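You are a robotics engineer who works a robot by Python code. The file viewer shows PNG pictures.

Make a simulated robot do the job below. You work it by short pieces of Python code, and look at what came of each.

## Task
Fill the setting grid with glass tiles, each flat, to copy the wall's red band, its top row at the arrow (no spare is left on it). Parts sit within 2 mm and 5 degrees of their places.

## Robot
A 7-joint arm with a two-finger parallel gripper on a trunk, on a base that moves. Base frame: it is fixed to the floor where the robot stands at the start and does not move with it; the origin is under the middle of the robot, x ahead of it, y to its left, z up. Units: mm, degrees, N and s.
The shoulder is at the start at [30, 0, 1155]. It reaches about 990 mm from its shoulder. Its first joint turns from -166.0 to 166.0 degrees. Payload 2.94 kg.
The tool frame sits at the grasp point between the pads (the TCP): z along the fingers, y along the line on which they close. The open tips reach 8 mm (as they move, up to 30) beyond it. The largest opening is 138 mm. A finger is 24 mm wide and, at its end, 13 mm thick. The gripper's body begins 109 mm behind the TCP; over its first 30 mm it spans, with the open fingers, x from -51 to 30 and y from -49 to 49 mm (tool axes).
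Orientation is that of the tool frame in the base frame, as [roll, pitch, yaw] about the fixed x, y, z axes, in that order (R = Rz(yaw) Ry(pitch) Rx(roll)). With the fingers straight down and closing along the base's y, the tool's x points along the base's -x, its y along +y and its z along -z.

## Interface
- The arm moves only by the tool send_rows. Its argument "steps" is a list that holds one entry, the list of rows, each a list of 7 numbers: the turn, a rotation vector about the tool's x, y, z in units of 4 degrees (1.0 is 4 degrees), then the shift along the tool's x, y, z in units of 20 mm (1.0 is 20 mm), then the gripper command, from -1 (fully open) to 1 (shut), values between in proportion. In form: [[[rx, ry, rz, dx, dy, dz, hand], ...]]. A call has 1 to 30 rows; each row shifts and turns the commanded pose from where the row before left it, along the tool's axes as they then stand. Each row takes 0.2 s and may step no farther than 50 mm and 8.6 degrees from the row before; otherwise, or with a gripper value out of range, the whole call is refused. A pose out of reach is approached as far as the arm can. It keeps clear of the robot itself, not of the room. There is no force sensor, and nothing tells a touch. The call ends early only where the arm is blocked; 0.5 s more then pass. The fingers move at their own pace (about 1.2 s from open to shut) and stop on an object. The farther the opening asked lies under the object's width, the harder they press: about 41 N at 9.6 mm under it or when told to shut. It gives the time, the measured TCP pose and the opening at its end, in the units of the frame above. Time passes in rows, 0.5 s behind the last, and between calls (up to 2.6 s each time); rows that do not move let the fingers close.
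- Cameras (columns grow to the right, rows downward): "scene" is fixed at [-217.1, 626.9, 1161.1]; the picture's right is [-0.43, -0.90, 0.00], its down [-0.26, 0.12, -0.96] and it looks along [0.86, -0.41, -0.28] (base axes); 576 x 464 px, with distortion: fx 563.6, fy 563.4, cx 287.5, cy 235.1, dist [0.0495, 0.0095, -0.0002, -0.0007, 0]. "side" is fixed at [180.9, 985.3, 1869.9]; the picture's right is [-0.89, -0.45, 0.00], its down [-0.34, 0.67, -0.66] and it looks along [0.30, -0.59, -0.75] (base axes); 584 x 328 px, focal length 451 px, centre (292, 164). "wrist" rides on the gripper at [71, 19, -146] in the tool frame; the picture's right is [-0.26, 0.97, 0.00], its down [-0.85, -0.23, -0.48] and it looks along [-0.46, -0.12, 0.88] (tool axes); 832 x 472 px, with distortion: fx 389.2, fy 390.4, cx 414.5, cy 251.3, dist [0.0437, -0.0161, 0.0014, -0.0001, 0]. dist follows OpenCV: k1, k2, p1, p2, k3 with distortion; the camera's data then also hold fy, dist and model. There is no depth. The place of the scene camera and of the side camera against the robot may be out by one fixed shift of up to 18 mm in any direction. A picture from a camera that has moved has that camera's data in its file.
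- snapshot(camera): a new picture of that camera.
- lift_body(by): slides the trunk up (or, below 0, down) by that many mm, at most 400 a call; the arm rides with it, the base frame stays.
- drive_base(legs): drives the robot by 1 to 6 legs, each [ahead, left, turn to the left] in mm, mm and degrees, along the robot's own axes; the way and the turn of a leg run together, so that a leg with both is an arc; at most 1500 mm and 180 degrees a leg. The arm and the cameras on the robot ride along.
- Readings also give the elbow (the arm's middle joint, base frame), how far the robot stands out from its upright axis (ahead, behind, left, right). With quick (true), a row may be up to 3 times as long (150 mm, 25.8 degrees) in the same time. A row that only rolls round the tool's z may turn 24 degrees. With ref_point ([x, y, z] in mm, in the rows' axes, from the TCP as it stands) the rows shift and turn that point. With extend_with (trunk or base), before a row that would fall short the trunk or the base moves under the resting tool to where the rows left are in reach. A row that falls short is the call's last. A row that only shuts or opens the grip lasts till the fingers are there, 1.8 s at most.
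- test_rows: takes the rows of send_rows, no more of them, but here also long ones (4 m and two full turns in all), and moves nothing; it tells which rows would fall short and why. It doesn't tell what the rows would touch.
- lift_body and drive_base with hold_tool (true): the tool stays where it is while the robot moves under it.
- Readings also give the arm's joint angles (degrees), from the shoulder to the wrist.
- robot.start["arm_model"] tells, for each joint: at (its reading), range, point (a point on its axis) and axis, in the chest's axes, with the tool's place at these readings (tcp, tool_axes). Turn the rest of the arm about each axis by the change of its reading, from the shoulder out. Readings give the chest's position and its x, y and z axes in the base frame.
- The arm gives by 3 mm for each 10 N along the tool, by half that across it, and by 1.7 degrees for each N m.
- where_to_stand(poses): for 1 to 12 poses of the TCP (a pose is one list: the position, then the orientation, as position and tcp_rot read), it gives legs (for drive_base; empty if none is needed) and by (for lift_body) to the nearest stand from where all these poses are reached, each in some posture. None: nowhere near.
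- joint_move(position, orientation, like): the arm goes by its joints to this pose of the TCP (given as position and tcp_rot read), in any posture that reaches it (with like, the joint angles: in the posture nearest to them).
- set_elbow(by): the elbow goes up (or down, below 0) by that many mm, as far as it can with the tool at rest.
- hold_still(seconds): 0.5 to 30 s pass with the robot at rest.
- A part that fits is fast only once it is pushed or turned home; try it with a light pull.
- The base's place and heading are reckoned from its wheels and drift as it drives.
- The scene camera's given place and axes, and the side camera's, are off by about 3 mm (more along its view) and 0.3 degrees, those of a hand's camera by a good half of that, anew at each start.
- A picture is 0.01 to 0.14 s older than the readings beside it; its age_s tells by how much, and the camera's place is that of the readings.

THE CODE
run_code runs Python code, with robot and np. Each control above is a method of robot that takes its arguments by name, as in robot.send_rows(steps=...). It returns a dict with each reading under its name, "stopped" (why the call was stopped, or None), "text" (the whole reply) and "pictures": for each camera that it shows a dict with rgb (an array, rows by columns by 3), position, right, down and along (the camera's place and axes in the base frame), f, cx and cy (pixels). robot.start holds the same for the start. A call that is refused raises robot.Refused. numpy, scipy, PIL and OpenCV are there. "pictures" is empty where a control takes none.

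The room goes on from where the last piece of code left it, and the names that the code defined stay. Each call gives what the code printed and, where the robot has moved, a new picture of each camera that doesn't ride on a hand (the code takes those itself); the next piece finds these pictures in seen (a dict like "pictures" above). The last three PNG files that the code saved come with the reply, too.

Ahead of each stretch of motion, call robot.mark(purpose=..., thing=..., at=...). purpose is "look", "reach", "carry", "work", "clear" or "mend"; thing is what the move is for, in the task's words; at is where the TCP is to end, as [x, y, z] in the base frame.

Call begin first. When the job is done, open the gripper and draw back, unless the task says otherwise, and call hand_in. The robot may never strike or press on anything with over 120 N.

Request:
begin()

```text
The code runs in /workdir/runs/start0.
time: 0.0
position: [155.6, 432.1, 1058.0]
tcp_rot: [179.9, 0.0, 180.0]
opening: 138.2
joint angles: [-43.7, 20.0, 36.6, 105.7, -13.8, 58.8, 85.8]
elbow: [123.3, 118.7, 1484.2]
trunk travel left (down, up): [-375.0, 79.0]
robot x, y, heading: [2.9, -2.4, 0.1]
stands out: [283.0, 283.0, 526.0, 283.0]
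chest position: [0.2, -1.0, 1154.2]
chest axes: [[1.0, 0.0, 0.0], [0.0, 1.0, 0.0], [0.0, 0.0, 1.0]]
at 0 s; pictures: scene, side
```

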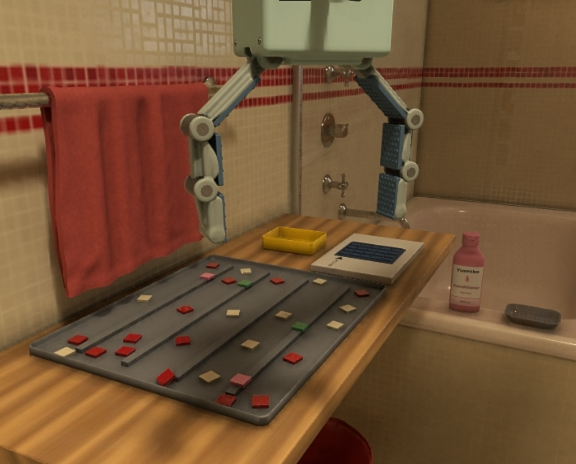

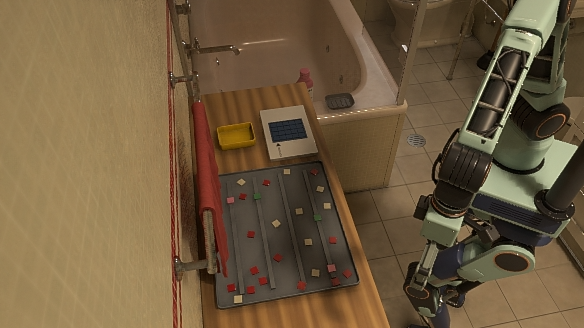

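```python
import numpy as np, cv2
from PIL import Image
print(robot.start.keys())
print(robot.start['text'])
print(robot.start['arm_model'])
pics={}
for c in ['scene','side','wrist']:
    r=robot.snapshot(camera=c)
    p=r['pictures'][c]; pics[c]=p
    print(c,{k:v for k,v in p.items() if k!='rgb'})
    im=Image.fromarray(p['rgb']); 
    im.resize((im.width*2,im.height*2),Image.LANCZOS).save(f'{c}0.png')
```

```text
dict_keys(['stopped', 'text', 'time', 'position', 'tcp_rot', 'opening', 'joint angles', 'elbow', 'trunk travel left (down, up)', 'robot x, y, heading', 'stands out', 'chest position', 'chest axes', 'pictures', 'arm_model'])
time: 0.0
position: [155.6, 432.1, 1058.0]
tcp_rot: [179.9, 0.0, 180.0]
opening: 138.2
joint angles: [-43.7, 20.0, 36.6, 105.7, -13.8, 58.8, 85.8]
elbow: [123.3, 118.7, 1484.2]
trunk travel left (down, up): [-375.0, 79.0]
robot x, y, heading: [2.9, -2.4, 0.1]
stands out: [283.0, 283.0, 526.0, 283.0]
chest position: [0.2, -1.0, 1154.2]
chest axes: [[1.0, 0.0, 0.0], [0.0, 1.0, 0.0], [0.0, 0.0, 1.0]]
{'at': [-43.66, 20.04, 36.55, 105.67, -13.81, 58.75, 85.78], 'range': [[-164.0, 164.0], [-84.0, 118.0], [-147.0, 147.0], [2.0, 147.0], [-164.0, 164.0], [-115.0, 115.0], [-172.0, 172.0]], 'point': [[30.0, 0.0, -140.0], [30.0, 0.0, 0.0], [56.8, 25.6, 101.5], [123.9, 117.8, 328.8], [140.3, 229.8, 299.1], [155.3, 432.7, 175.6], [155.3, 432.7, 105.6]], 'axis': [[0.0, 0.0, -1.0], [-0.6904, 0.7235, 0.0], [0.248, 0.2366, 0.9394], [-0.9593, 0.1949, 0.2041], [0.0628, 0.8526, -0.5188], [-0.9973, 0.0735, 0.0], [0.0, 0.0, -1.0]], 'slides': [False, False, False, False, False, False, False], 'tcp': [155.3, 432.7, -96.4], 'tool_axes': [[-1.0, -0.0001, 0.0], [-0.0001, 1.0, 0.0], [0.0, 0.0, -1.0]]}
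scene {'position': array([-217.1,  626.9, 1161.1]), 'right': array([-0.431 , -0.9024,  0.    ]), 'down': array([-0.2571,  0.1228, -0.9585]), 'along': array([ 0.865 , -0.4131, -0.285 ]), 'f': 563.6, 'cx': 287.5, 'cy': 235.1, 'fy': 563.4, 'dist': array([ 0.0495,  0.0095, -0.0002, -0.0007,  0.    ]), 'model': 'radial', 'age_s': 0.035}
side {'position': array([ 180.9,  985.3, 1869.9]), 'right': array([-0.8938, -0.4484,  0.    ]), 'down': array([-0.3354,  0.6685, -0.6638]), 'along': array([ 0.2976, -0.5933, -0.7479]), 'f': 450.6, 'cx': 292.0, 'cy': 164.0, 'age_s': 0.037}
wrist {'position': array([  84.9,  452.5, 1203.8]), 'right': array([ 2.605e-01,  9.655e-01, -2.000e-04]), 'down': array([ 0.8492, -0.2291,  0.4758]), 'along': array([ 0.4593, -0.1242, -0.8796]), 'f': 389.2, 'cx': 414.5, 'cy': 251.3, 'fy': 390.4, 'dist': array([ 0.0437, -0.0161,  0.0014, -0.0001,  0.    ]), 'model': 'radial', 'age_s': 0.043}
at 0 s; pictures: scene0.png, side0.png, wrist0.png
```

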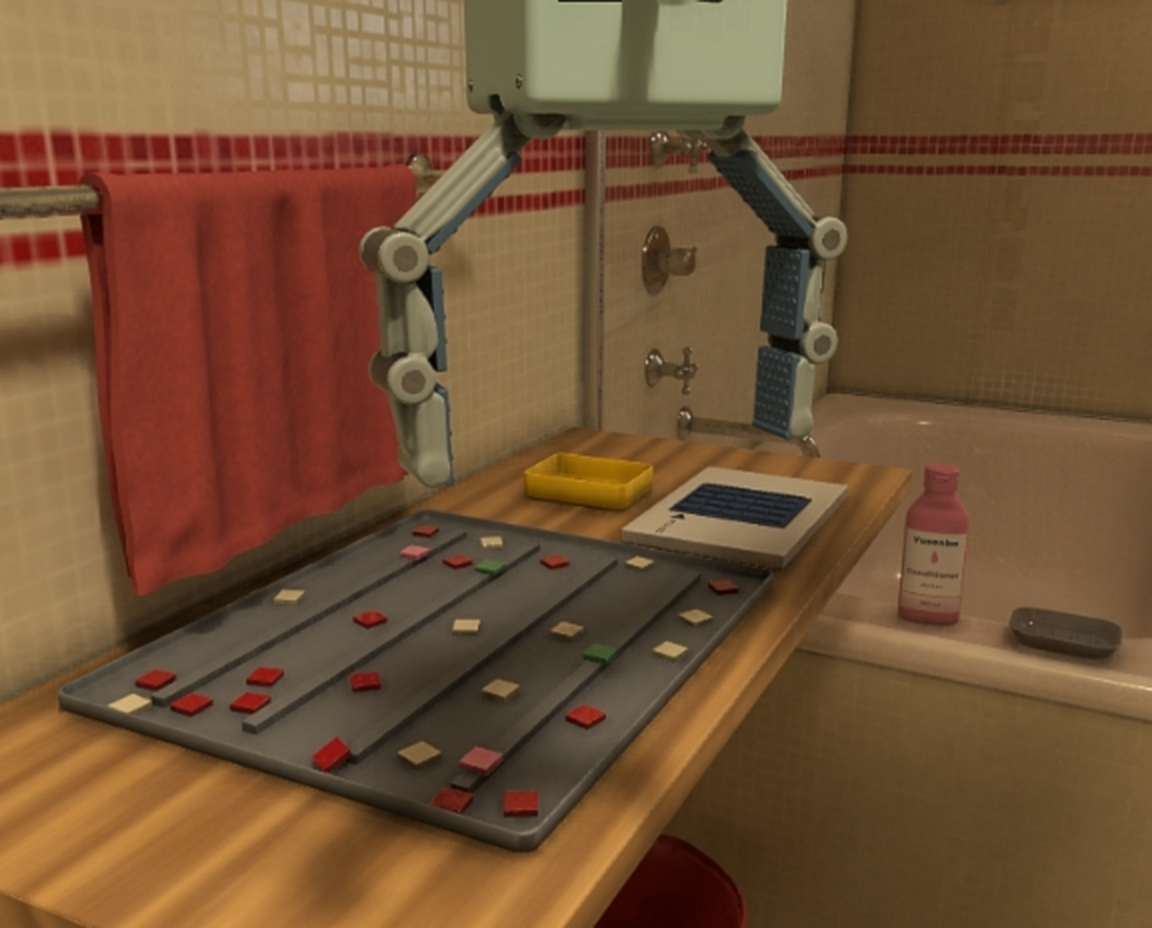

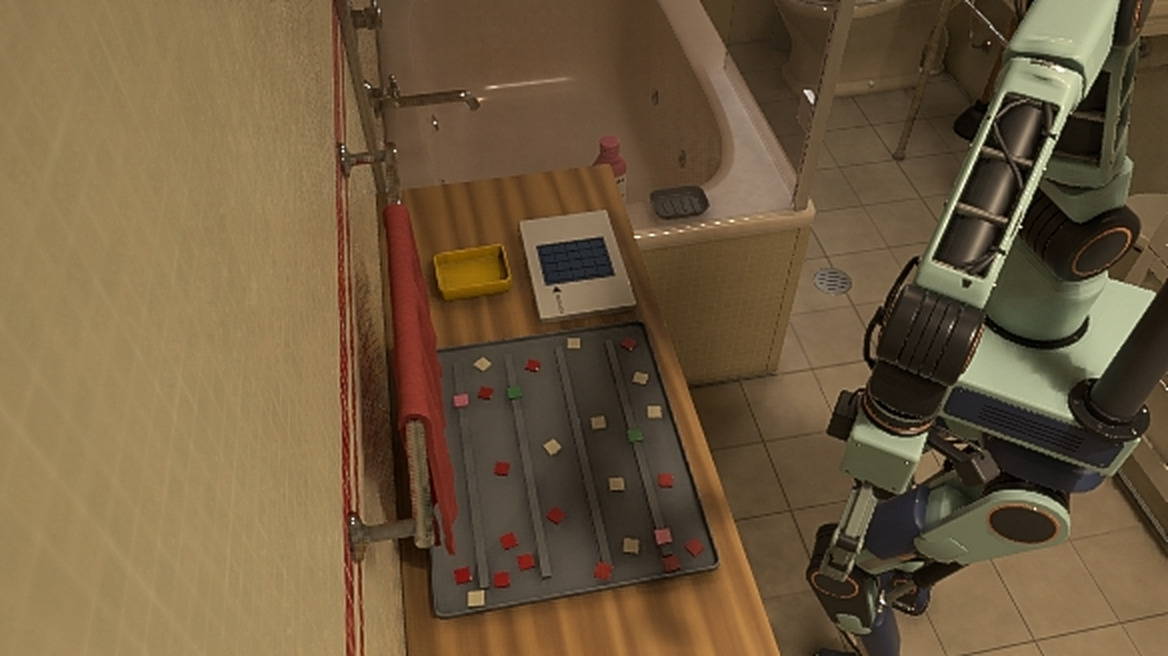

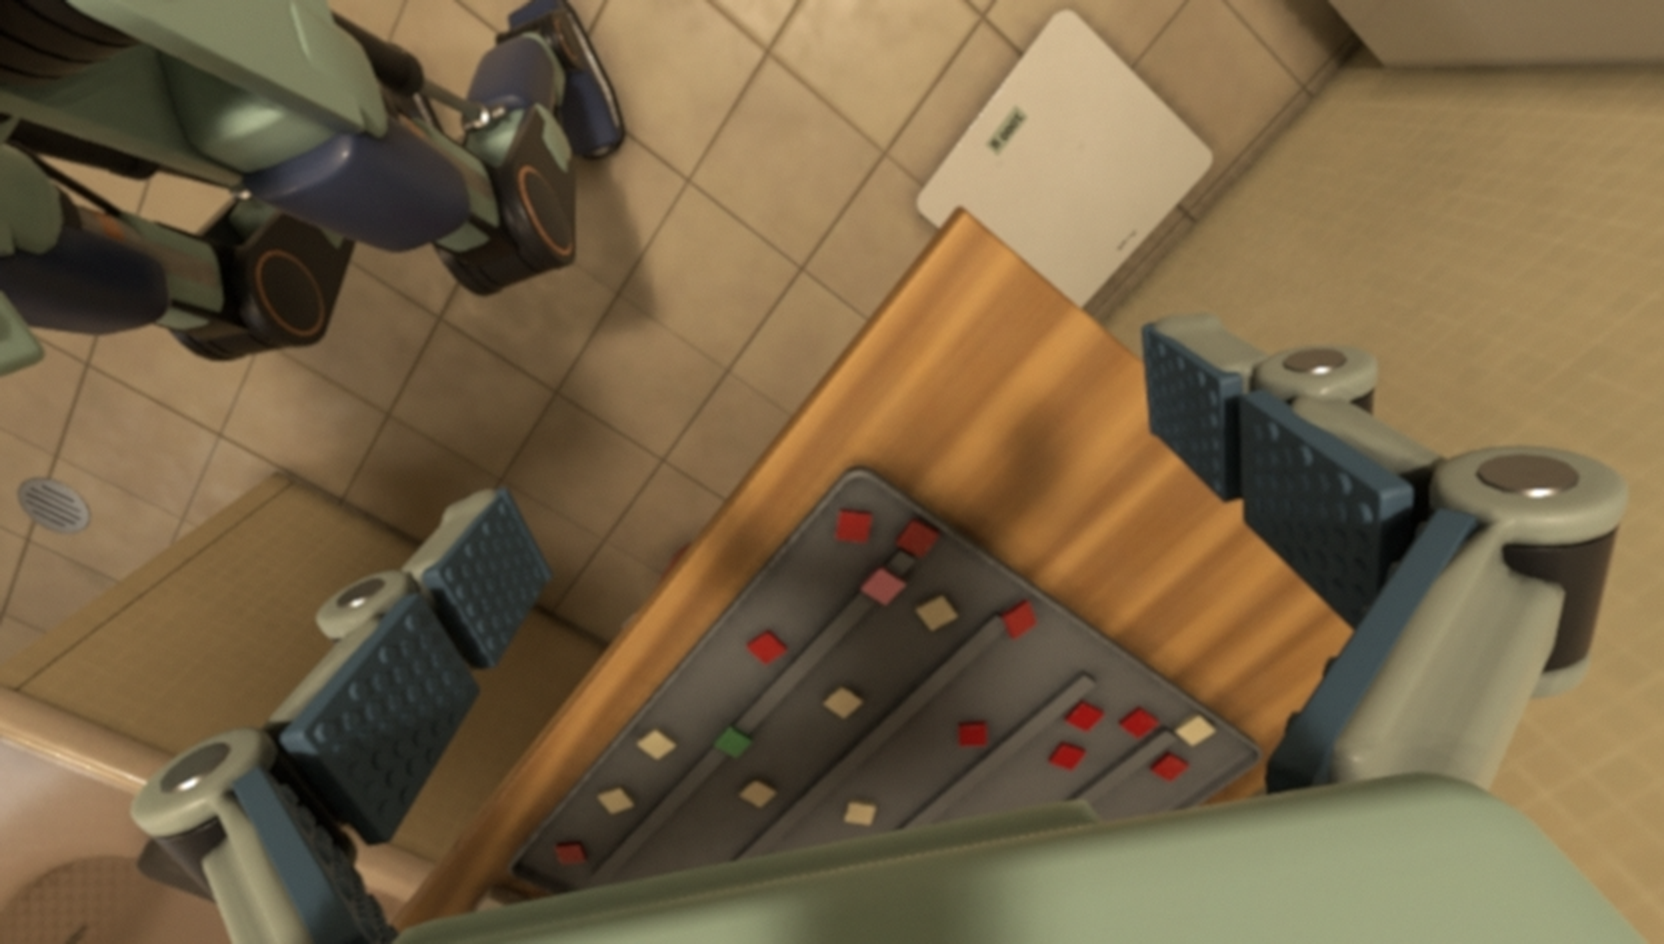

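```python
def crop(img,x0,y0,x1,y1,s,name=None):
    im=Image.fromarray(img[y0:y1,x0:x1]).resize(((x1-x0)*s,(y1-y0)*s),Image.BICUBIC)
    if name: im.save(name)
    return im
def avg(c,n=8):
    return np.mean([robot.snapshot(camera=c)['pictures'][c]['rgb'].astype(float) for i in range(n)],0).astype(np.uint8)
sc=avg('scene'); sd=avg('side'); wr=avg('wrist')
a=crop(sc,0,40,120,160,6); b=crop(sc,230,40,350,160,6); 
o=Image.new('RGB',(1440,720)); o.paste(a,(0,0)); o.paste(b,(720,0)); o.save('a.png')
crop(sc,300,220,440,290,10,'b.png')
crop(sd,205,90,335,170,10,'c.png')
```

```text
at 0 s; pictures: a.png, b.png, c.png
```

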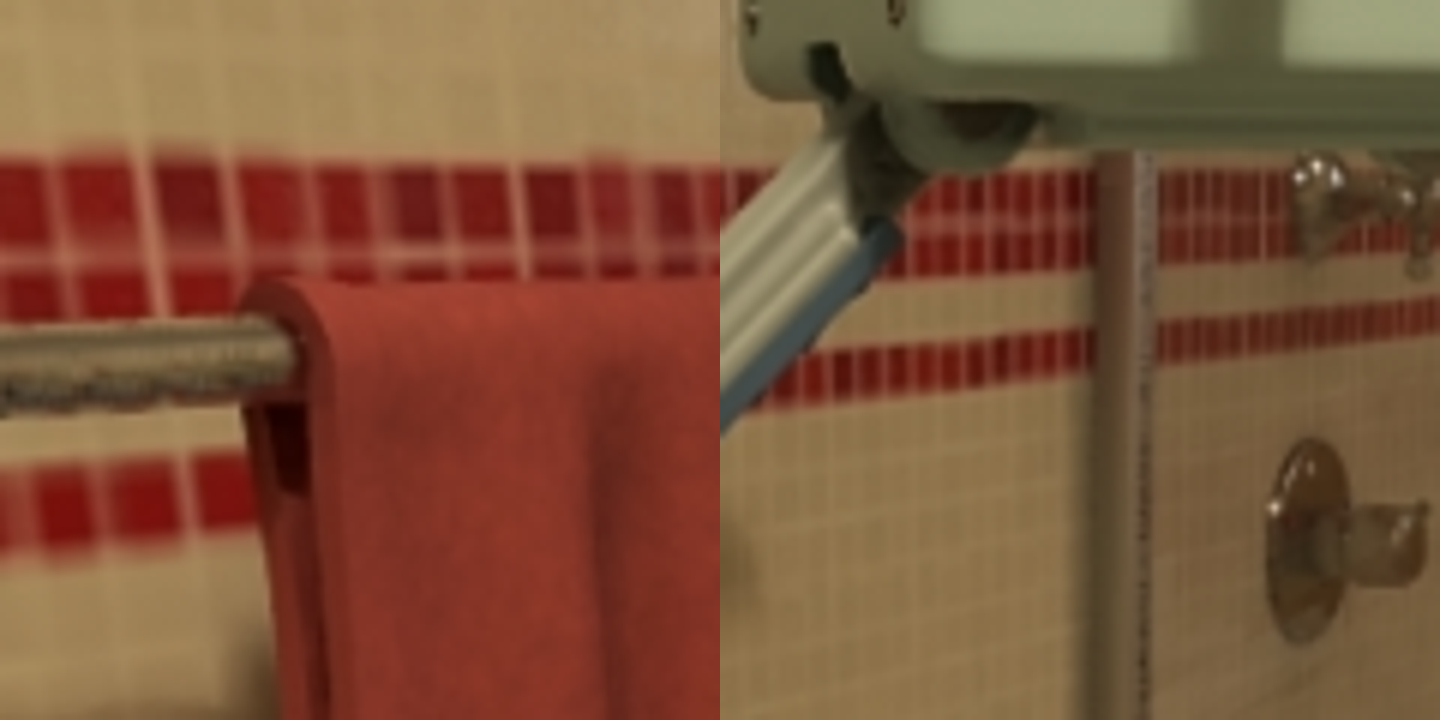

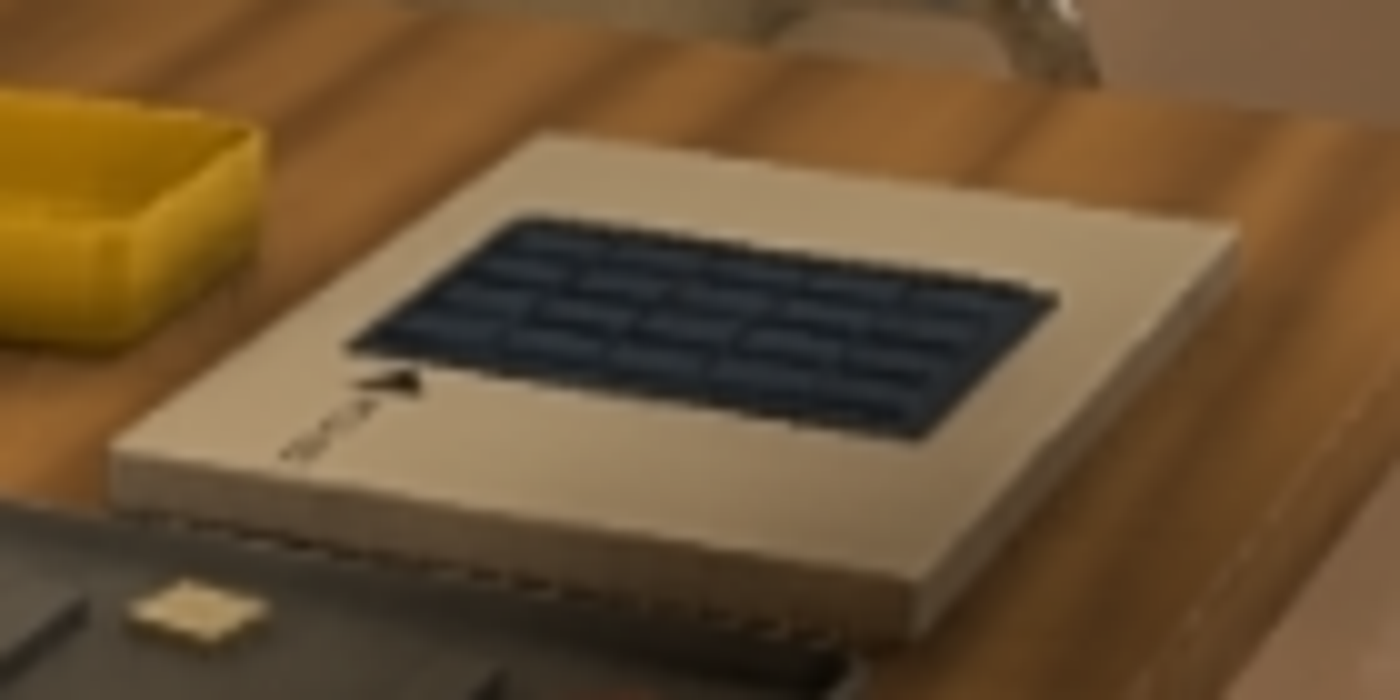

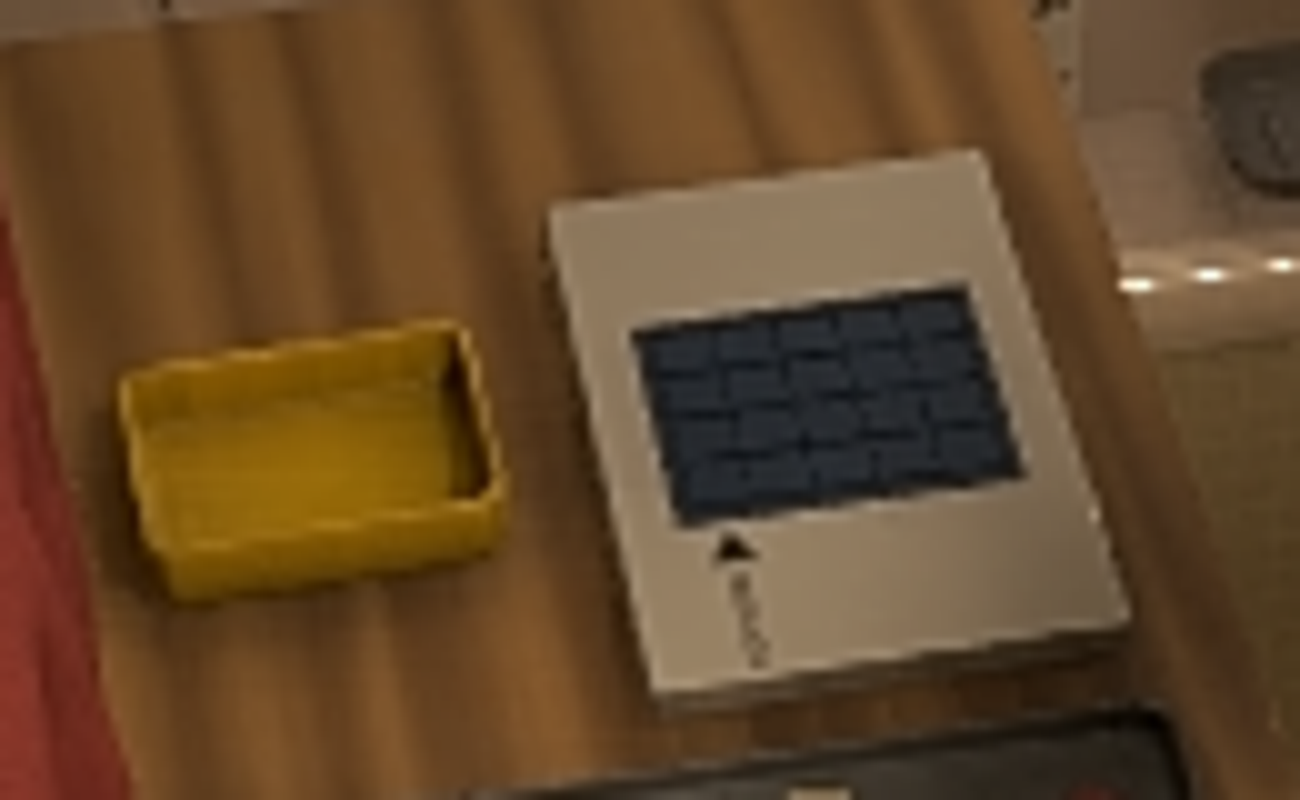

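```python
from scipy.spatial.transform import Rotation as Rot
from scipy.optimize import least_squares
def KD(p):
    K=np.array([[p['f'],0,p['cx']],[0,p.get('fy',p['f']),p['cy']],[0,0,1.]]); D=np.array(p.get('dist',np.zeros(5)),float); return K,D
def camR(p):
    M=np.array([p['right'],p['down'],p['along']],float); u,s,vt=np.linalg.svd(M); return u@vt
def rays(p,uv):
    K,D=KD(p); uv=np.array(uv,float).reshape(-1,1,2)
    n=cv2.undistortPoints(uv,K,D).reshape(-1,2)
    d=np.c_[n,np.ones(len(n))]@camR(p); return d/np.linalg.norm(d,axis=1)[:,None]
def proj(p,X):
    K,D=KD(p); X=np.array(X,float).reshape(-1,3)
    Y=(X-p['position'])@camR(p).T
    return cv2.projectPoints(Y.reshape(-1,1,3),np.zeros(3),np.zeros(3),K,D)[0].reshape(-1,2)
def onz(p,uv,z):
    d=rays(p,uv); t=(z-p['position'][2])/d[:,2]; return p['position']+d*t[:,None]
def tri(obs):
    A=np.zeros((3,3)); b=np.zeros(3)
    for p,uv in obs:
        d=rays(p,uv)[0]; M=np.eye(3)-np.outer(d,d); A+=M; b+=M@p['position']
    X=np.linalg.solve(A,b); return X,[np.round(proj(p,X)[0]-uv,1) for p,uv in obs]
# name: scene(2x), side(2x), wrist(2x)
T={'r1':((521,802),(694,548),(853,526)),'r2':((453,799),(671,564),(917,539)),'r3':((331,753),(603,571),(1018,619)),
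'r4':((586,715),(666,480),(766,647)),'r5':((366,680),(556,515),(972,734)),'r6':((250,701),(526,562),(1084,716)),
'r7':((265,675),(509,540),(1067,756)),'r8':((191,703),(502,579),(1138,722)),'r9':((156,678),(462,574),(1169,767)),
'r10':((723,586),(629,343),(570,853)),'r11':((370,618),(502,468),None),'r12':((555,561),(533,365),None),'r13':((457,561),(485,393),None),
'r14':((425,530),None,None),
'c1':((419,752),(631,546),(937,613)),'c2':((500,688),(617,484),(842,702)),'c3':((567,629),(599,423),(758,794)),'c4':((670,649),(654,411),(656,744)),
'c5':((695,616),(640,377),(615,800)),'c6':((466,625),(552,446),(860,813)),'c7':((130,703),(476,598),(1195,731)),'c8':((639,562),(573,343),None),'c9':((491,541),(482,365),None),'c10':((289,595),None,None),
'p1':((481,759),(662,536),(883,586)),'p2':((414,551),(461,400),None),'g1':((599,652),(635,435),(732,741)),'g2':((490,566),(515,392),None)}
def h(uv): return (np.array(uv)+.5)/2-.5
for k,(a,b,c) in T.items():
    if b is None: continue
    X,e=tri([(pics['scene'],h(a)),(pics['side'],h(b))])
    s=f'{k} {X.round(1)} {e}'
    if c: s+=f' wrist at z: {onz(pics["wrist"],h(c),X[2])[0].round(1)}'
    print(s)
for a,b in [((111,450),(655,695)),((920,585),(1128,615)),((1238,228),(980,150)),((545,135),(550,207)),((348,348),(680,525)),((920,437),(1025,475)),((1058,298),(968,287)),((520,215),(632,332)),((412,368),(733,533))]:
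    a=(np.array(a)+.5)/10-.5+[300,220]; b=(np.array(b)+.5)/10-.5+[205,90]
    X,e=tri([(pics['scene'],a),(pics['side'],b)]); print(X.round(1),e)
```

```text
r1 [307.8 411.2 794.5] [array([-0.4,  0.3]), array([ 0.1, -0.2])] wrist at z: [317.6 404.4 794.5]
r2 [325.8 446.1 795.6] [array([-0.6,  0.5]), array([ 0.1, -0.3])] wrist at z: [336.  440.  795.6]
r3 [399.2 497.3 800. ] [array([ 0., -0.]), array([-0.,  0.])] wrist at z: [408.1 489.9 800. ]
r4 [381.5 333.3 795.2] [array([ 0., -0.]), array([-0.,  0.])] wrist at z: [391.4 326.2 795.2]
r5 [492.2 450.4 795.6] [array([-0.,  0.]), array([ 0., -0.])] wrist at z: [502.2 443.8 795.6]
r6 [494.6 528.8 796.5] [array([-0.2,  0.1]), array([ 0. , -0.1])] wrist at z: [504.3 521.4 796.5]
r7 [529.9 511.8 796.2] [array([ 0.2, -0.2]), array([-0.1,  0.1])] wrist at z: [539.4 505.4 796.2]
r8 [510.5 563.7 796. ] [array([ 0.3, -0.2]), array([-0. ,  0.1])] wrist at z: [519.5 556.8 796. ]
r9 [560.  580.5 795.6] [array([ 0.2, -0.1]), array([-0. ,  0.1])] wrist at z: [568.8 574.5 795.6]
r10 [532.7 129.1 794.5] [array([ 0.4, -0.3]), array([-0.2,  0.2])] wrist at z: [542.9 120.3 794.5]
r11 [594.5 418.8 795.5] [array([ 0.1, -0.1]), array([-0. ,  0.1])]
r12 [645.9 235.1 794.7] [array([ 0., -0.]), array([-0.,  0.])]
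r13 [684.3 314.5 794.5] [array([-0.1,  0.1]), array([ 0. , -0.1])]
c1 [382.5 447.3 796.5] [array([-0.,  0.]), array([ 0., -0.])] wrist at z: [392.8 440.8 796.5]
c2 [439.2 370.7 796.3] [array([ 0.2, -0.2]), array([-0.1,  0.1])] wrist at z: [449.5 362.9 796.3]
c3 [506.7 288.5 796.1] [array([-0.,  0.]), array([ 0., -0.])] wrist at z: [519.2 280.5 796.1]
c4 [444.1 232.8 795.2] [array([ 0.3, -0.2]), array([-0.1,  0.1])] wrist at z: [453.3 225.3 795.2]
c5 [489.1 183.5 794.6] [array([ 0.4, -0.3]), array([-0.1,  0.2])] wrist at z: [498.4 175.7 794.6]
c6 [549.3 355.  795.5] [array([ 0.3, -0.2]), array([-0.1,  0.1])] wrist at z: [559.  348.2 795.5]
c7 [526.7 600.3 796.7] [array([-0.1,  0. ]), array([ 0., -0.])] wrist at z: [537.  593.8 796.7]
c8 [611.2 168.1 794.8] [array([ 0.1, -0.1]), array([-0. ,  0.1])]
c9 [715.7 270.  795.8] [array([-0.4,  0.2]), array([ 0.1, -0.2])]
p1 [351.2 418.3 801. ] [array([ 0.1, -0.1]), array([-0.,  0.])] wrist at z: [360.5 412.6 801. ]
p2 [705.6 347.1 802.4] [array([ 0.1, -0.1]), array([-0. ,  0.1])]
g1 [449.6 289.  802.1] [array([ 0.4, -0.3]), array([-0.1,  0.2])] wrist at z: [458.5 281.1 802.1]
g2 [641.4 298.8 802.6] [array([ 0.2, -0.2]), array([-0.1,  0.1])]
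[678.5 150.2 801.2] [array([ 0., -0.]), array([-0.,  0.])]
[558.6  48.9 798.9] [array([ 0.3, -0.2]), array([-0.1,  0.2])]
[ 700.2 -134.   801.5] [array([ 0.1, -0.1]), array([-0.1,  0.1])]
[822.7 -37.1 802.2] [array([ 0.2, -0.1]), array([-0.1,  0.1])]
[706.2  82.  803.7] [array([ 0.1, -0.1]), array([-0.1,  0.1])]
[614.5   9.4 803.1] [array([ 0.2, -0.1]), array([-0.1,  0.1])]
[671.5 -65.1 803.6] [array([ 0., -0.]), array([-0.,  0.])]
[764.5   6.9 804.6] [array([-0.3,  0.2]), array([ 0.1, -0.2])]
[688.6  77.7 804.2] [array([ 0.1, -0.1]), array([-0. ,  0.1])]
at 0 s; pictures: none, as the robot has not moved
```

```python
Xs={}
for k,(a,b,c) in T.items():
    if b is not None: Xs[k]=tri([(pics['scene'],h(a)),(pics['side'],h(b))])[0]
ks=[k for k in Xs if T[k][2]]
f=lambda s: np.concatenate([proj(pics['wrist'],Xs[k]+s)[0]-h(T[k][2]) for k in ks])
r=least_squares(f,np.zeros(3)); sh=r.x; print('shift',sh,np.std(r.fun))
for k in ['r14','c10']: Xs[k]=onz(pics['scene'],h(T[k][0]),795.5)[0]
nn=np.array([0.784,0.621,0]); nn/=np.linalg.norm(nn); tt=np.array([nn[1],-nn[0],0])
def nt(X): X=np.array(X); return np.array([X@nn,X@tt,X[2]]).round(1)
for k in Xs: print(k,(Xs[k]+sh).round(1),nt(Xs[k]+sh))
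S,Dd,W=pics['scene'],pics['side'],pics['wrist']
for name,a,b in [('towel top near',(95,180),(410,420)),('towel top far',(412,170),(395,205)),('towel bottom near',(135,592),(452,552)),('table far near',(911,470),(610,166)),('tray c1',(535,845),(718,566)),('tray c2',(60,695),(436,612)),('tray c3',(772,572),(642,323)),('bottle',(941,468),(610,141)),('soap',(1066,625),(679,201))]:
    X,e=tri([(S,h(a)),(Dd,h(b))]); print(name,nt(X+sh),e)
print('tub floor',[nt(x+sh) for x in onz(Dd,[h((688,385)),h((778,372))],0)])
print('table edge',[nt(x+sh) for x in onz(Dd,[h((612,168)),h((780,655)),h((405,190)),h((408,650))],787)])
print('table corner',[nt(x) for x in onz(W,[h((960,208)),h((1350,630))],787+sh[2])])
crop(sc,180,230,300,310,10,'a.png'); crop(sc,20,320,290,430,5,'b.png'); crop(sc,160,0,440,260,4,'c.png')
```

```text
shift [ 8.59826948 -6.80162787  1.30463283] 0.42779899844677977
r1 [316.4 404.4 795.8] [ 499.2 -120.6  795.8]
r2 [334.4 439.3 796.9] [ 534.8 -136.7  796.9]
r3 [407.8 490.5 801.3] [ 624.2 -131.3  801.3]
r4 [390.1 326.5 796.5] [508.5 -13.7 796.5]
r5 [500.8 443.6 796.9] [668.  -36.8 796.9]
r6 [503.2 522.  797.8] [718.5 -96.8 797.8]
r7 [538.5 505.  797.5] [735.7 -61.5 797.5]
r8 [519.1 556.9 797.4] [ 752.6 -114.2  797.4]
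r9 [568.6 573.7 796.9] [801.9 -96.7 796.9]
r10 [541.3 122.3 795.8] [500.3 240.2 795.8]
r11 [603.1 412.  796.8] [728.6  51.6 796.8]
r12 [654.5 228.3 796. ] [654.8 227.4 796. ]
r13 [692.9 307.7 795.8] [734.2 189.  795.8]
c1 [391.1 440.5 797.8] [ 580.1 -102.4  797.8]
c2 [447.8 363.9 797.7] [576.9  -7.2 797.7]
c3 [515.3 281.7 797.5] [578.9  99.1 797.5]
c4 [452.7 226.  796.6] [495.2 103.9 796.6]
c5 [497.7 176.7 795.9] [499.8 170.5 795.9]
c6 [557.9 348.2 796.8] [653.5  73.5 796.8]
c7 [535.3 593.5 798. ] [ 788.1 -132.8  798. ]
c8 [619.8 161.3 796.2] [586.  258.4 796.2]
c9 [724.3 263.2 797.1] [731.2 243.4 797.1]
p1 [359.8 411.5 802.3] [537.6 -99.1 802.3]
p2 [714.2 340.3 803.7] [771.1 176.7 803.7]
g1 [458.2 282.2 803.4] [534.4  63.3 803.4]
g2 [650.  292.  803.9] [690.8 174.7 803.9]
r14 [782.4 308.  796.8] [804.5 244.4 796.8]
c10 [677.5 459.7 796.8] [816.5  60.3 796.8]
towel top near [ 817.7  -88.  1131.6] [array([-2.5,  1.3]), array([ 0.8, -1.5])]
towel top far [ 809.9  249.9 1129.8] [array([-1.8,  1.2]), array([ 0.9, -1.3])]
towel bottom near [808.2 -99.6 862.1] [array([ 0.8, -0.5]), array([-0.2,  0.5])]
table far near [427. 691. 787.] [array([-0.3,  0.2]), array([ 0.2, -0.2])]
tray c1 [ 474.9 -149.8  793. ] [array([-0.8,  0.6]), array([ 0.2, -0.4])]
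tray c2 [ 839.8 -142.3  797.8] [array([ 0.9, -0.6]), array([-0.2,  0.5])]
tray c3 [469.6 274.6 800.5] [array([-0.5,  0.3]), array([ 0.2, -0.2])]
bottle [405.4 791.3 767. ] [array([ 0.5, -0.3]), array([-0.3,  0.3])]
soap [246.4 787.8 588.3] [array([-0.4,  0.2]), array([ 0.2, -0.2])]
tub floor [array([192.5, 725.7,   1.3]), array([-54.1, 719.2,   1.3])]
table edge [array([425.8, 681.9, 788.3]), array([ 435.8, -276.4,  788.3]), array([817.4, 696.8, 788.3]), array([ 878.1, -178.1,  788.3])]
table corner [array([ 433.9, -295.1,  788.3]), array([ 809.9, -248.4,  788.3])]
at 0 s; pictures: a.png, b.png, c.png
```

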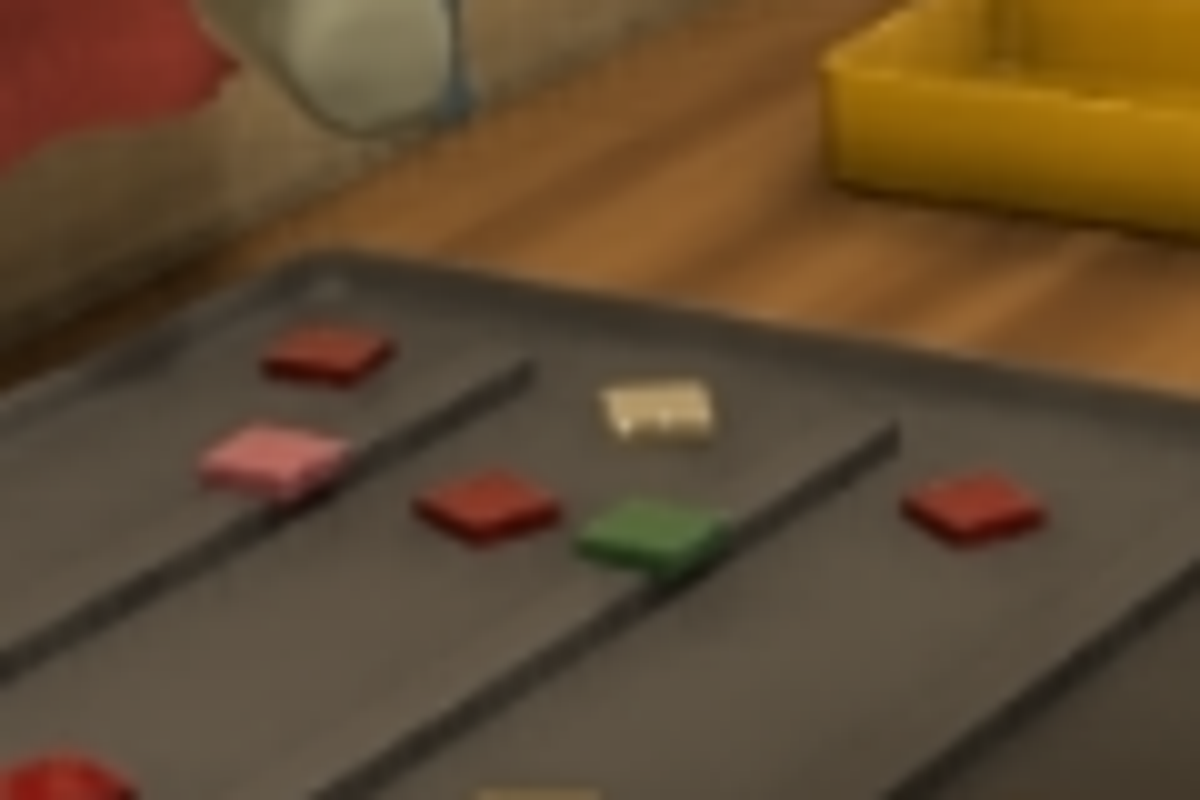

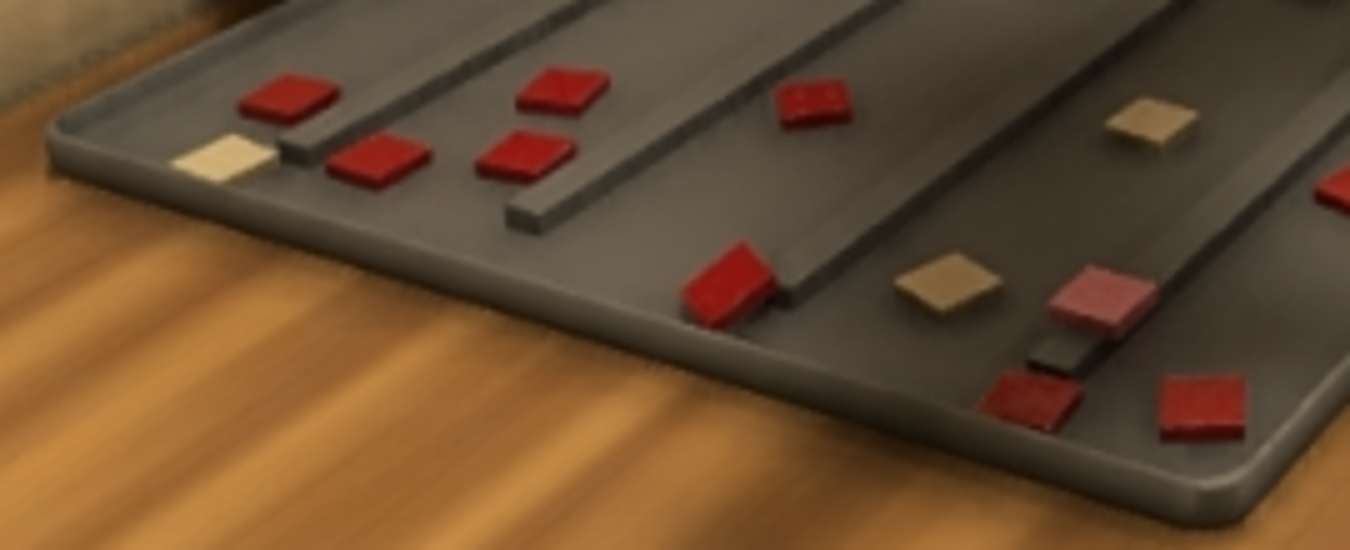

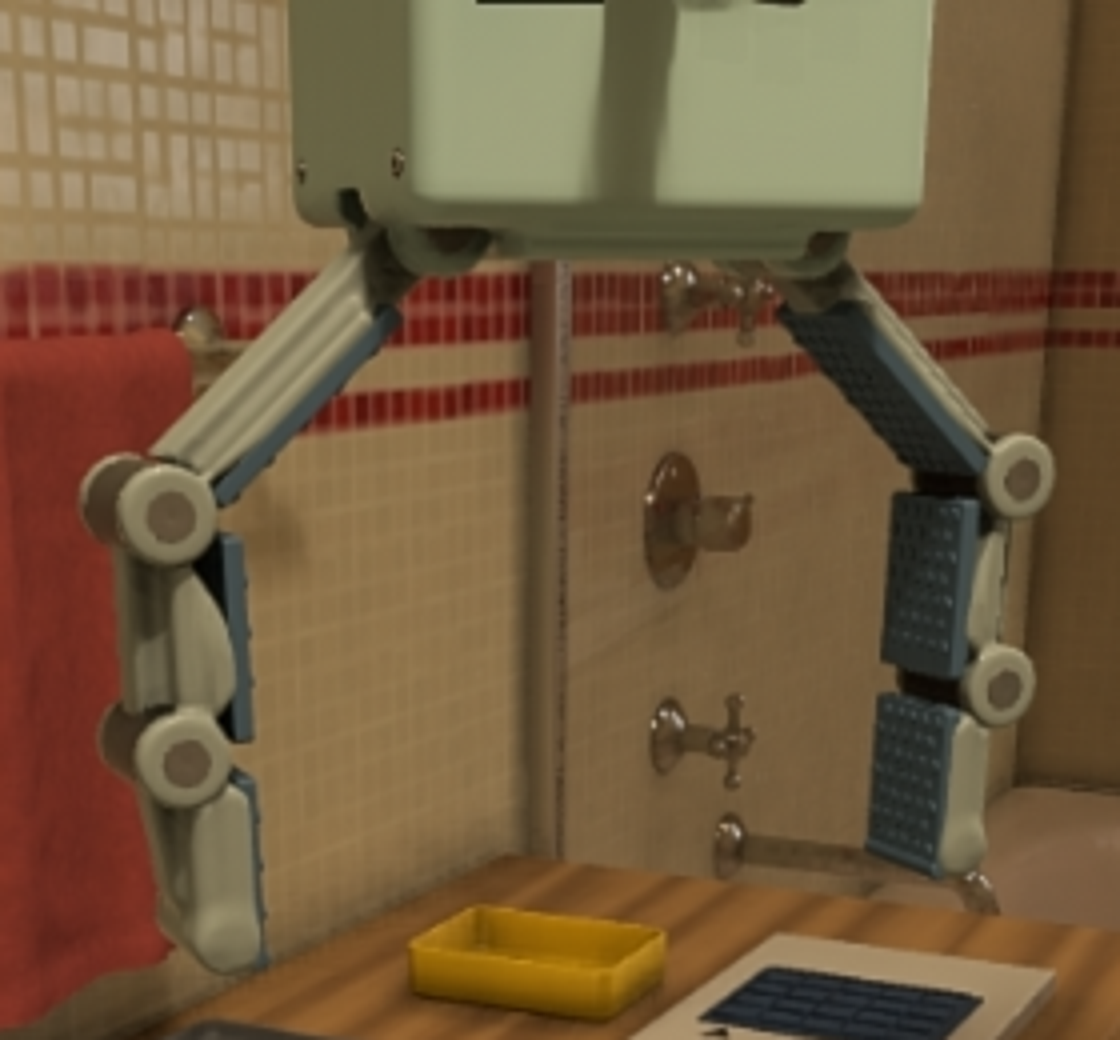

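```python
def Rdown(yaw):  # yaw = azimuth of the direction opposite to tool x (camera looks towards this azimuth)
    a=np.radians(yaw); x=-np.array([np.cos(a),np.sin(a),0]); z=np.array([0,0,-1.]); return np.c_[x,np.cross(z,x),z]
def rpy(R): return Rot.from_matrix(R).as_euler('xyz',degrees=True)
def fromnt(n,t,z): return n*nn+t*tt+np.array([0,0,z])
print(rpy(Rdown(0)),rpy(Rdown(38.4)))
poses=[list(fromnt(n,t,z))+list(rpy(Rdown(38.4))) for n,t,z in [(752,-114,823),(752,-114,900),(735,245,823),(600,470,835),(500,470,835),(495,104,823),(499,-120,823),(600,470,950)]]
r=robot.where_to_stand(poses=[[float(v) for v in p] for p in poses]); print(r['text'])
print(nt([2.9,-2.4,0]), fromnt(110,120,0))
```

```text
[180.   0. 180.] [-180.     0.  -141.6]
legs: [[150.0, 150.0, 0.0]]
by: 0.0
[0.8 3.7 0. ] [160.73613246 -25.76617401   0.        ]
at 0 s; pictures: scene, side
```

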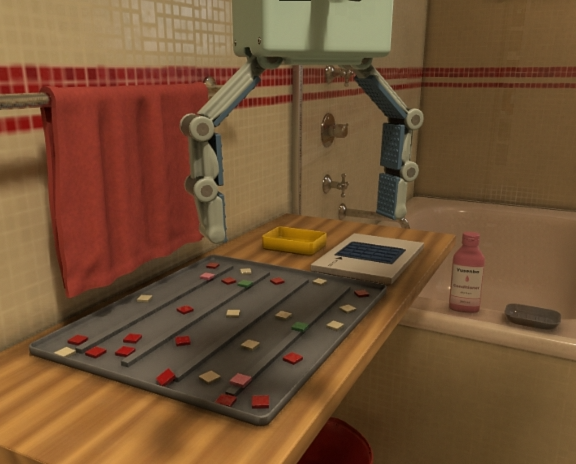

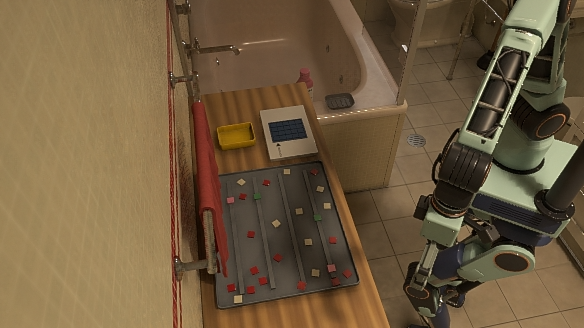

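```python
AM=robot.start['arm_model']
def fk(q,upto=7):
    R=np.eye(3); p=np.zeros(3); pts=[]
    for i in range(7):
        a=np.array(AM['axis'][i]); a=a/np.linalg.norm(a); c=np.array(AM['point'][i]); pts.append(R@c+p)
        Ri=Rot.from_rotvec(a*np.radians(q[i]-AM['at'][i])).as_matrix()
        p=R@(c-Ri@c)+p; R=R@Ri
    return R@np.array(AM['tcp'])+p, R@np.array(AM['tool_axes']).T, pts
lo=np.array(AM['range'])[:,0]; hi=np.array(AM['range'])[:,1]
def ik(P,R,chest,q0=None):
    q0=np.array(AM['at']) if q0 is None else np.array(q0)
    def f(q):
        p,r,_=fk(q); return np.r_[p+chest-P,300*Rot.from_matrix(r@R.T).as_rotvec(),0.003*(q-q0)]
    r=least_squares(f,np.clip(q0,lo+.01,hi-.01),bounds=(lo,hi)); return r.x,np.linalg.norm(r.fun[:6])
for j4 in [2,10,20,30,40,60]:
    q=list(AM['at']); q[3]=j4; _,_,pts=fk(q); print(j4,np.linalg.norm(pts[5]-pts[1]).round(1))
ch=fromnt(112,100,1155); print(ch)
for n,t,z in [(752,-114,823),(752,-114,900),(735,245,823),(600,470,835),(500,470,835),(495,104,823),(499,-120,823),(600,470,950)]:
    q,e=ik(fromnt(n,t,z),Rdown(38.4),ch,[-30,45,0,70,0,60,0]); print(n,t,z,q.round(0),round(e,1))
```

```text
2 711.1
10 713.2
20 711.1
30 703.5
40 690.6
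60 649.1
[ 149.88574362   -8.84668636 1155.        ]
752 -114 823 [-59.  68.   1.  55.  -1.  57.  21.] 0.0
752 -114 900 [-58.  61.   2.  56.  -1.  63.  21.] 0.0
735 245 823 [-25.  60.   2.  72.  -2.  48. -11.] 0.0
600 470 835 [  1.  55.   3.  81.  -4.  44. -35.] 0.0
500 470 835 [  9.  46.   4. 100.  -6.  34. -40.] 0.0
495 104 823 [-40.  36.   0. 130.  -1.  14.   3.] 0.0
499 -120 823 [-73.  41.  -2. 115.   4.  24.  30.] 0.0
600 470 950 [ -1.  44.   1.  80.  -1.  56. -37.] 0.0
at 0 s; pictures: none, as the robot has not moved
```

```python
robot.mark(purpose='reach',thing='glass tiles on the tray',at=[303,425,1058])
r=robot.drive_base(legs=[[147,-7,0]]); print(r['text'])
def snap(c='wrist',n=4):
    rs=[robot.snapshot(camera=c) for i in range(n)]
    p=dict(rs[-1]['pictures'][c]); p['rgb']=np.mean([x['pictures'][c]['rgb'].astype(np.float32) for x in rs],0); p['read']={k:v for k,v in rs[-1].items() if k not in('pictures','text')}
    return p
def u8(a): return np.clip(a+.5,0,255).astype(np.uint8)
def show(p,name,s=2): 
    im=Image.fromarray(u8(p['rgb'])); im.resize((im.width*s,im.height*s),Image.BICUBIC).save(name)
w1=snap(); show(w1,'a.png'); print(w1['read'])
```

```text
time: 1.6
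position: [301.2, 427.1, 1057.8]
tcp_rot: [179.9, 0.0, -179.9]
opening: 138.2
joint angles: [-43.7, 20.1, 36.6, 105.7, -13.8, 58.8, 85.8]
elbow: [270.2, 113.6, 1483.1]
trunk travel left (down, up): [-375.0, 79.0]
robot x, y, heading: [148.6, -4.8, 0.2]
stands out: [283.0, 283.0, 526.0, 283.0]
chest position: [146.8, -6.7, 1154.4]
chest axes: [[1.0, 0.0022, -0.0002], [-0.0022, 1.0, 0.0], [0.0002, 0.0, 1.0]]
{'stopped': None, 'taken': ''}
at 2 s; pictures: scene, side, a.png
```

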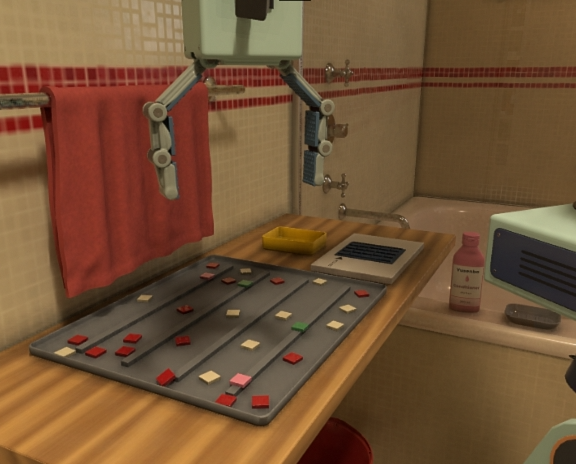

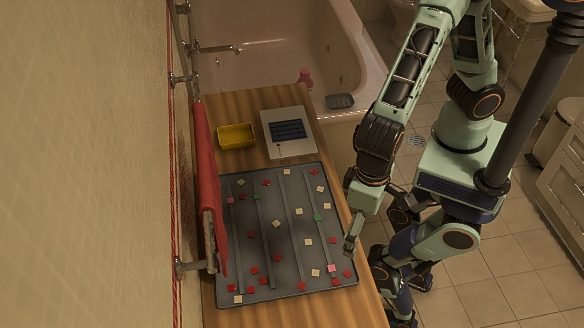

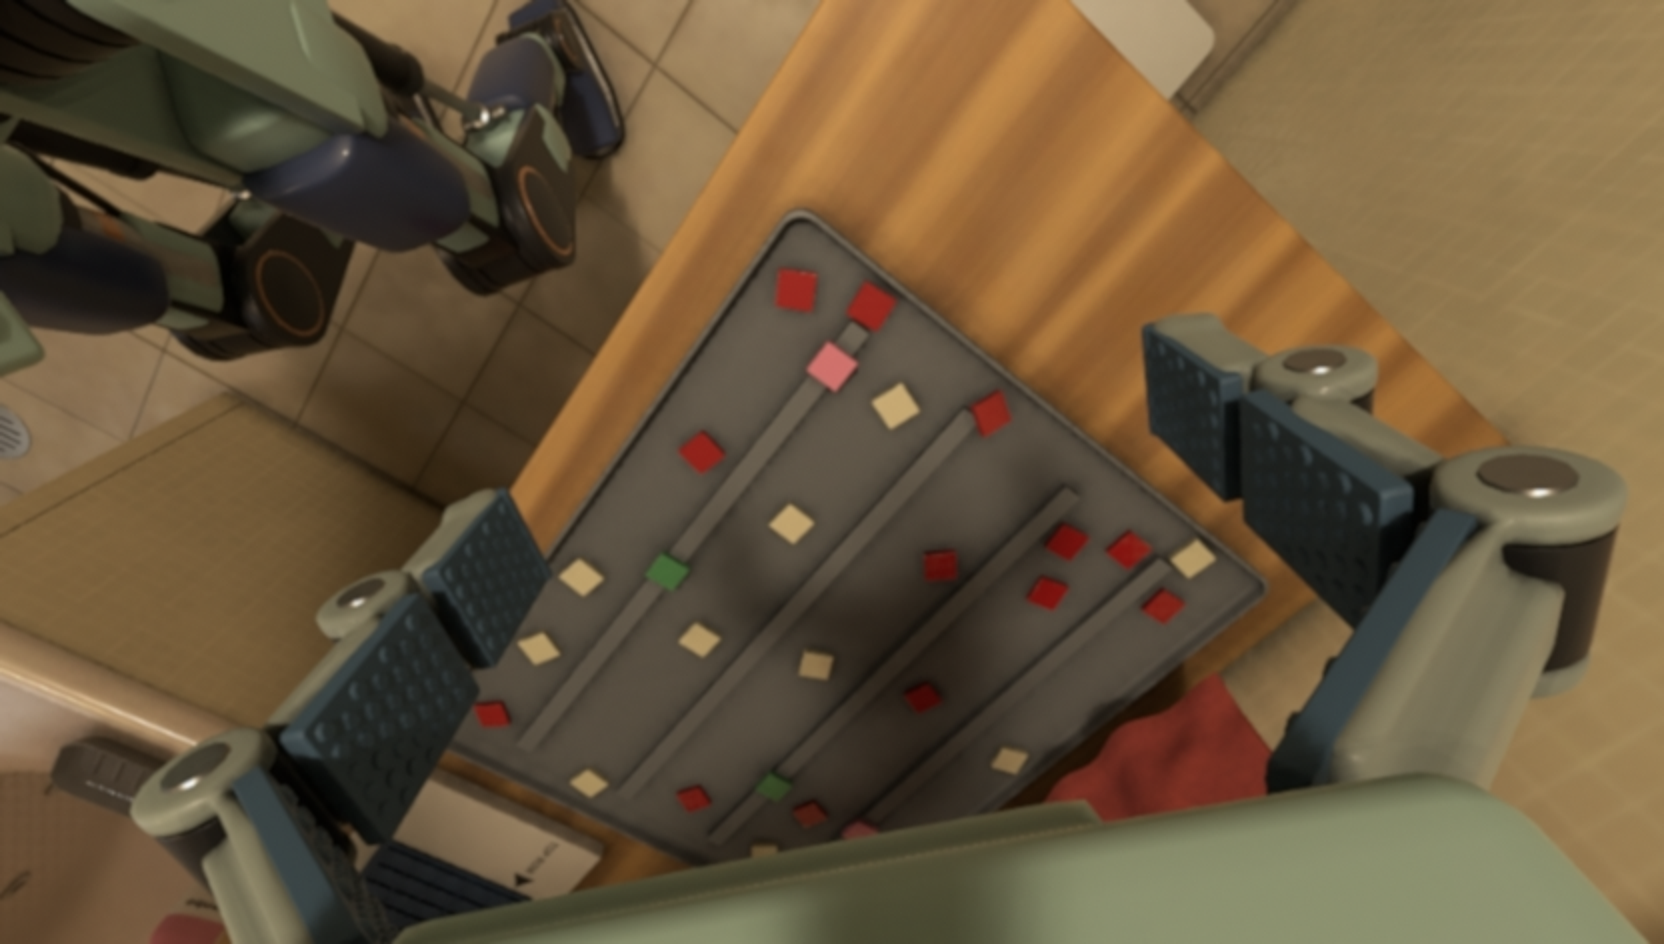

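```python
def ortho(p,n0,n1,t0,t1,z,s=4):
    # picture: right=+t, up=+n
    ts=np.arange(t0,t1,1/s); ns=np.arange(n1,n0,-1/s)
    Tt,Nn=np.meshgrid(ts,ns); X=Nn[...,None]*nn+Tt[...,None]*tt+np.array([0,0,z])
    uv=fproj(p,X.reshape(-1,3)).reshape(len(ns),len(ts),2).astype(np.float32)
    return cv2.remap(p['rgb'].astype(np.float32),uv[...,0],uv[...,1],cv2.INTER_CUBIC)
def fproj(p,X):
    K,D=KD(p); Y=(np.asarray(X,float).reshape(-1,3)-p['position'])@camR(p).T
    x=Y[:,0]/Y[:,2]; y=Y[:,1]/Y[:,2]; r2=x*x+y*y; k=1+D[0]*r2+D[1]*r2*r2+D[4]*r2**3
    xd=x*k+2*D[2]*x*y+D[3]*(r2+2*x*x); yd=y*k+D[2]*(r2+2*y*y)+2*D[3]*x*y
    return np.c_[K[0,0]*xd+K[0,2],K[1,1]*yd+K[1,2]]
Image.fromarray(u8(ortho(w1,450,860,-170,400,797,2.5)*1.3)).save('a.png')
crop(u8(w1['rgb']),370,90,530,230,8,'b.png')
print({k:v for k,v in w1.items() if k!='rgb'})
```

```text
{'position': array([ 231.7,  447.1, 1204.3]), 'right': array([ 2.577e-01,  9.662e-01, -4.000e-04]), 'down': array([ 0.8492, -0.2263,  0.4771]), 'along': array([ 0.461 , -0.1233, -0.8789]), 'f': 389.2, 'cx': 414.5, 'cy': 251.3, 'fy': 390.4, 'dist': array([ 0.0437, -0.0161,  0.0014, -0.0001,  0.    ]), 'model': 'radial', 'age_s': 0.037, 'read': {'stopped': None, 'taken': ''}}
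at 2 s; pictures: a.png, b.png
```

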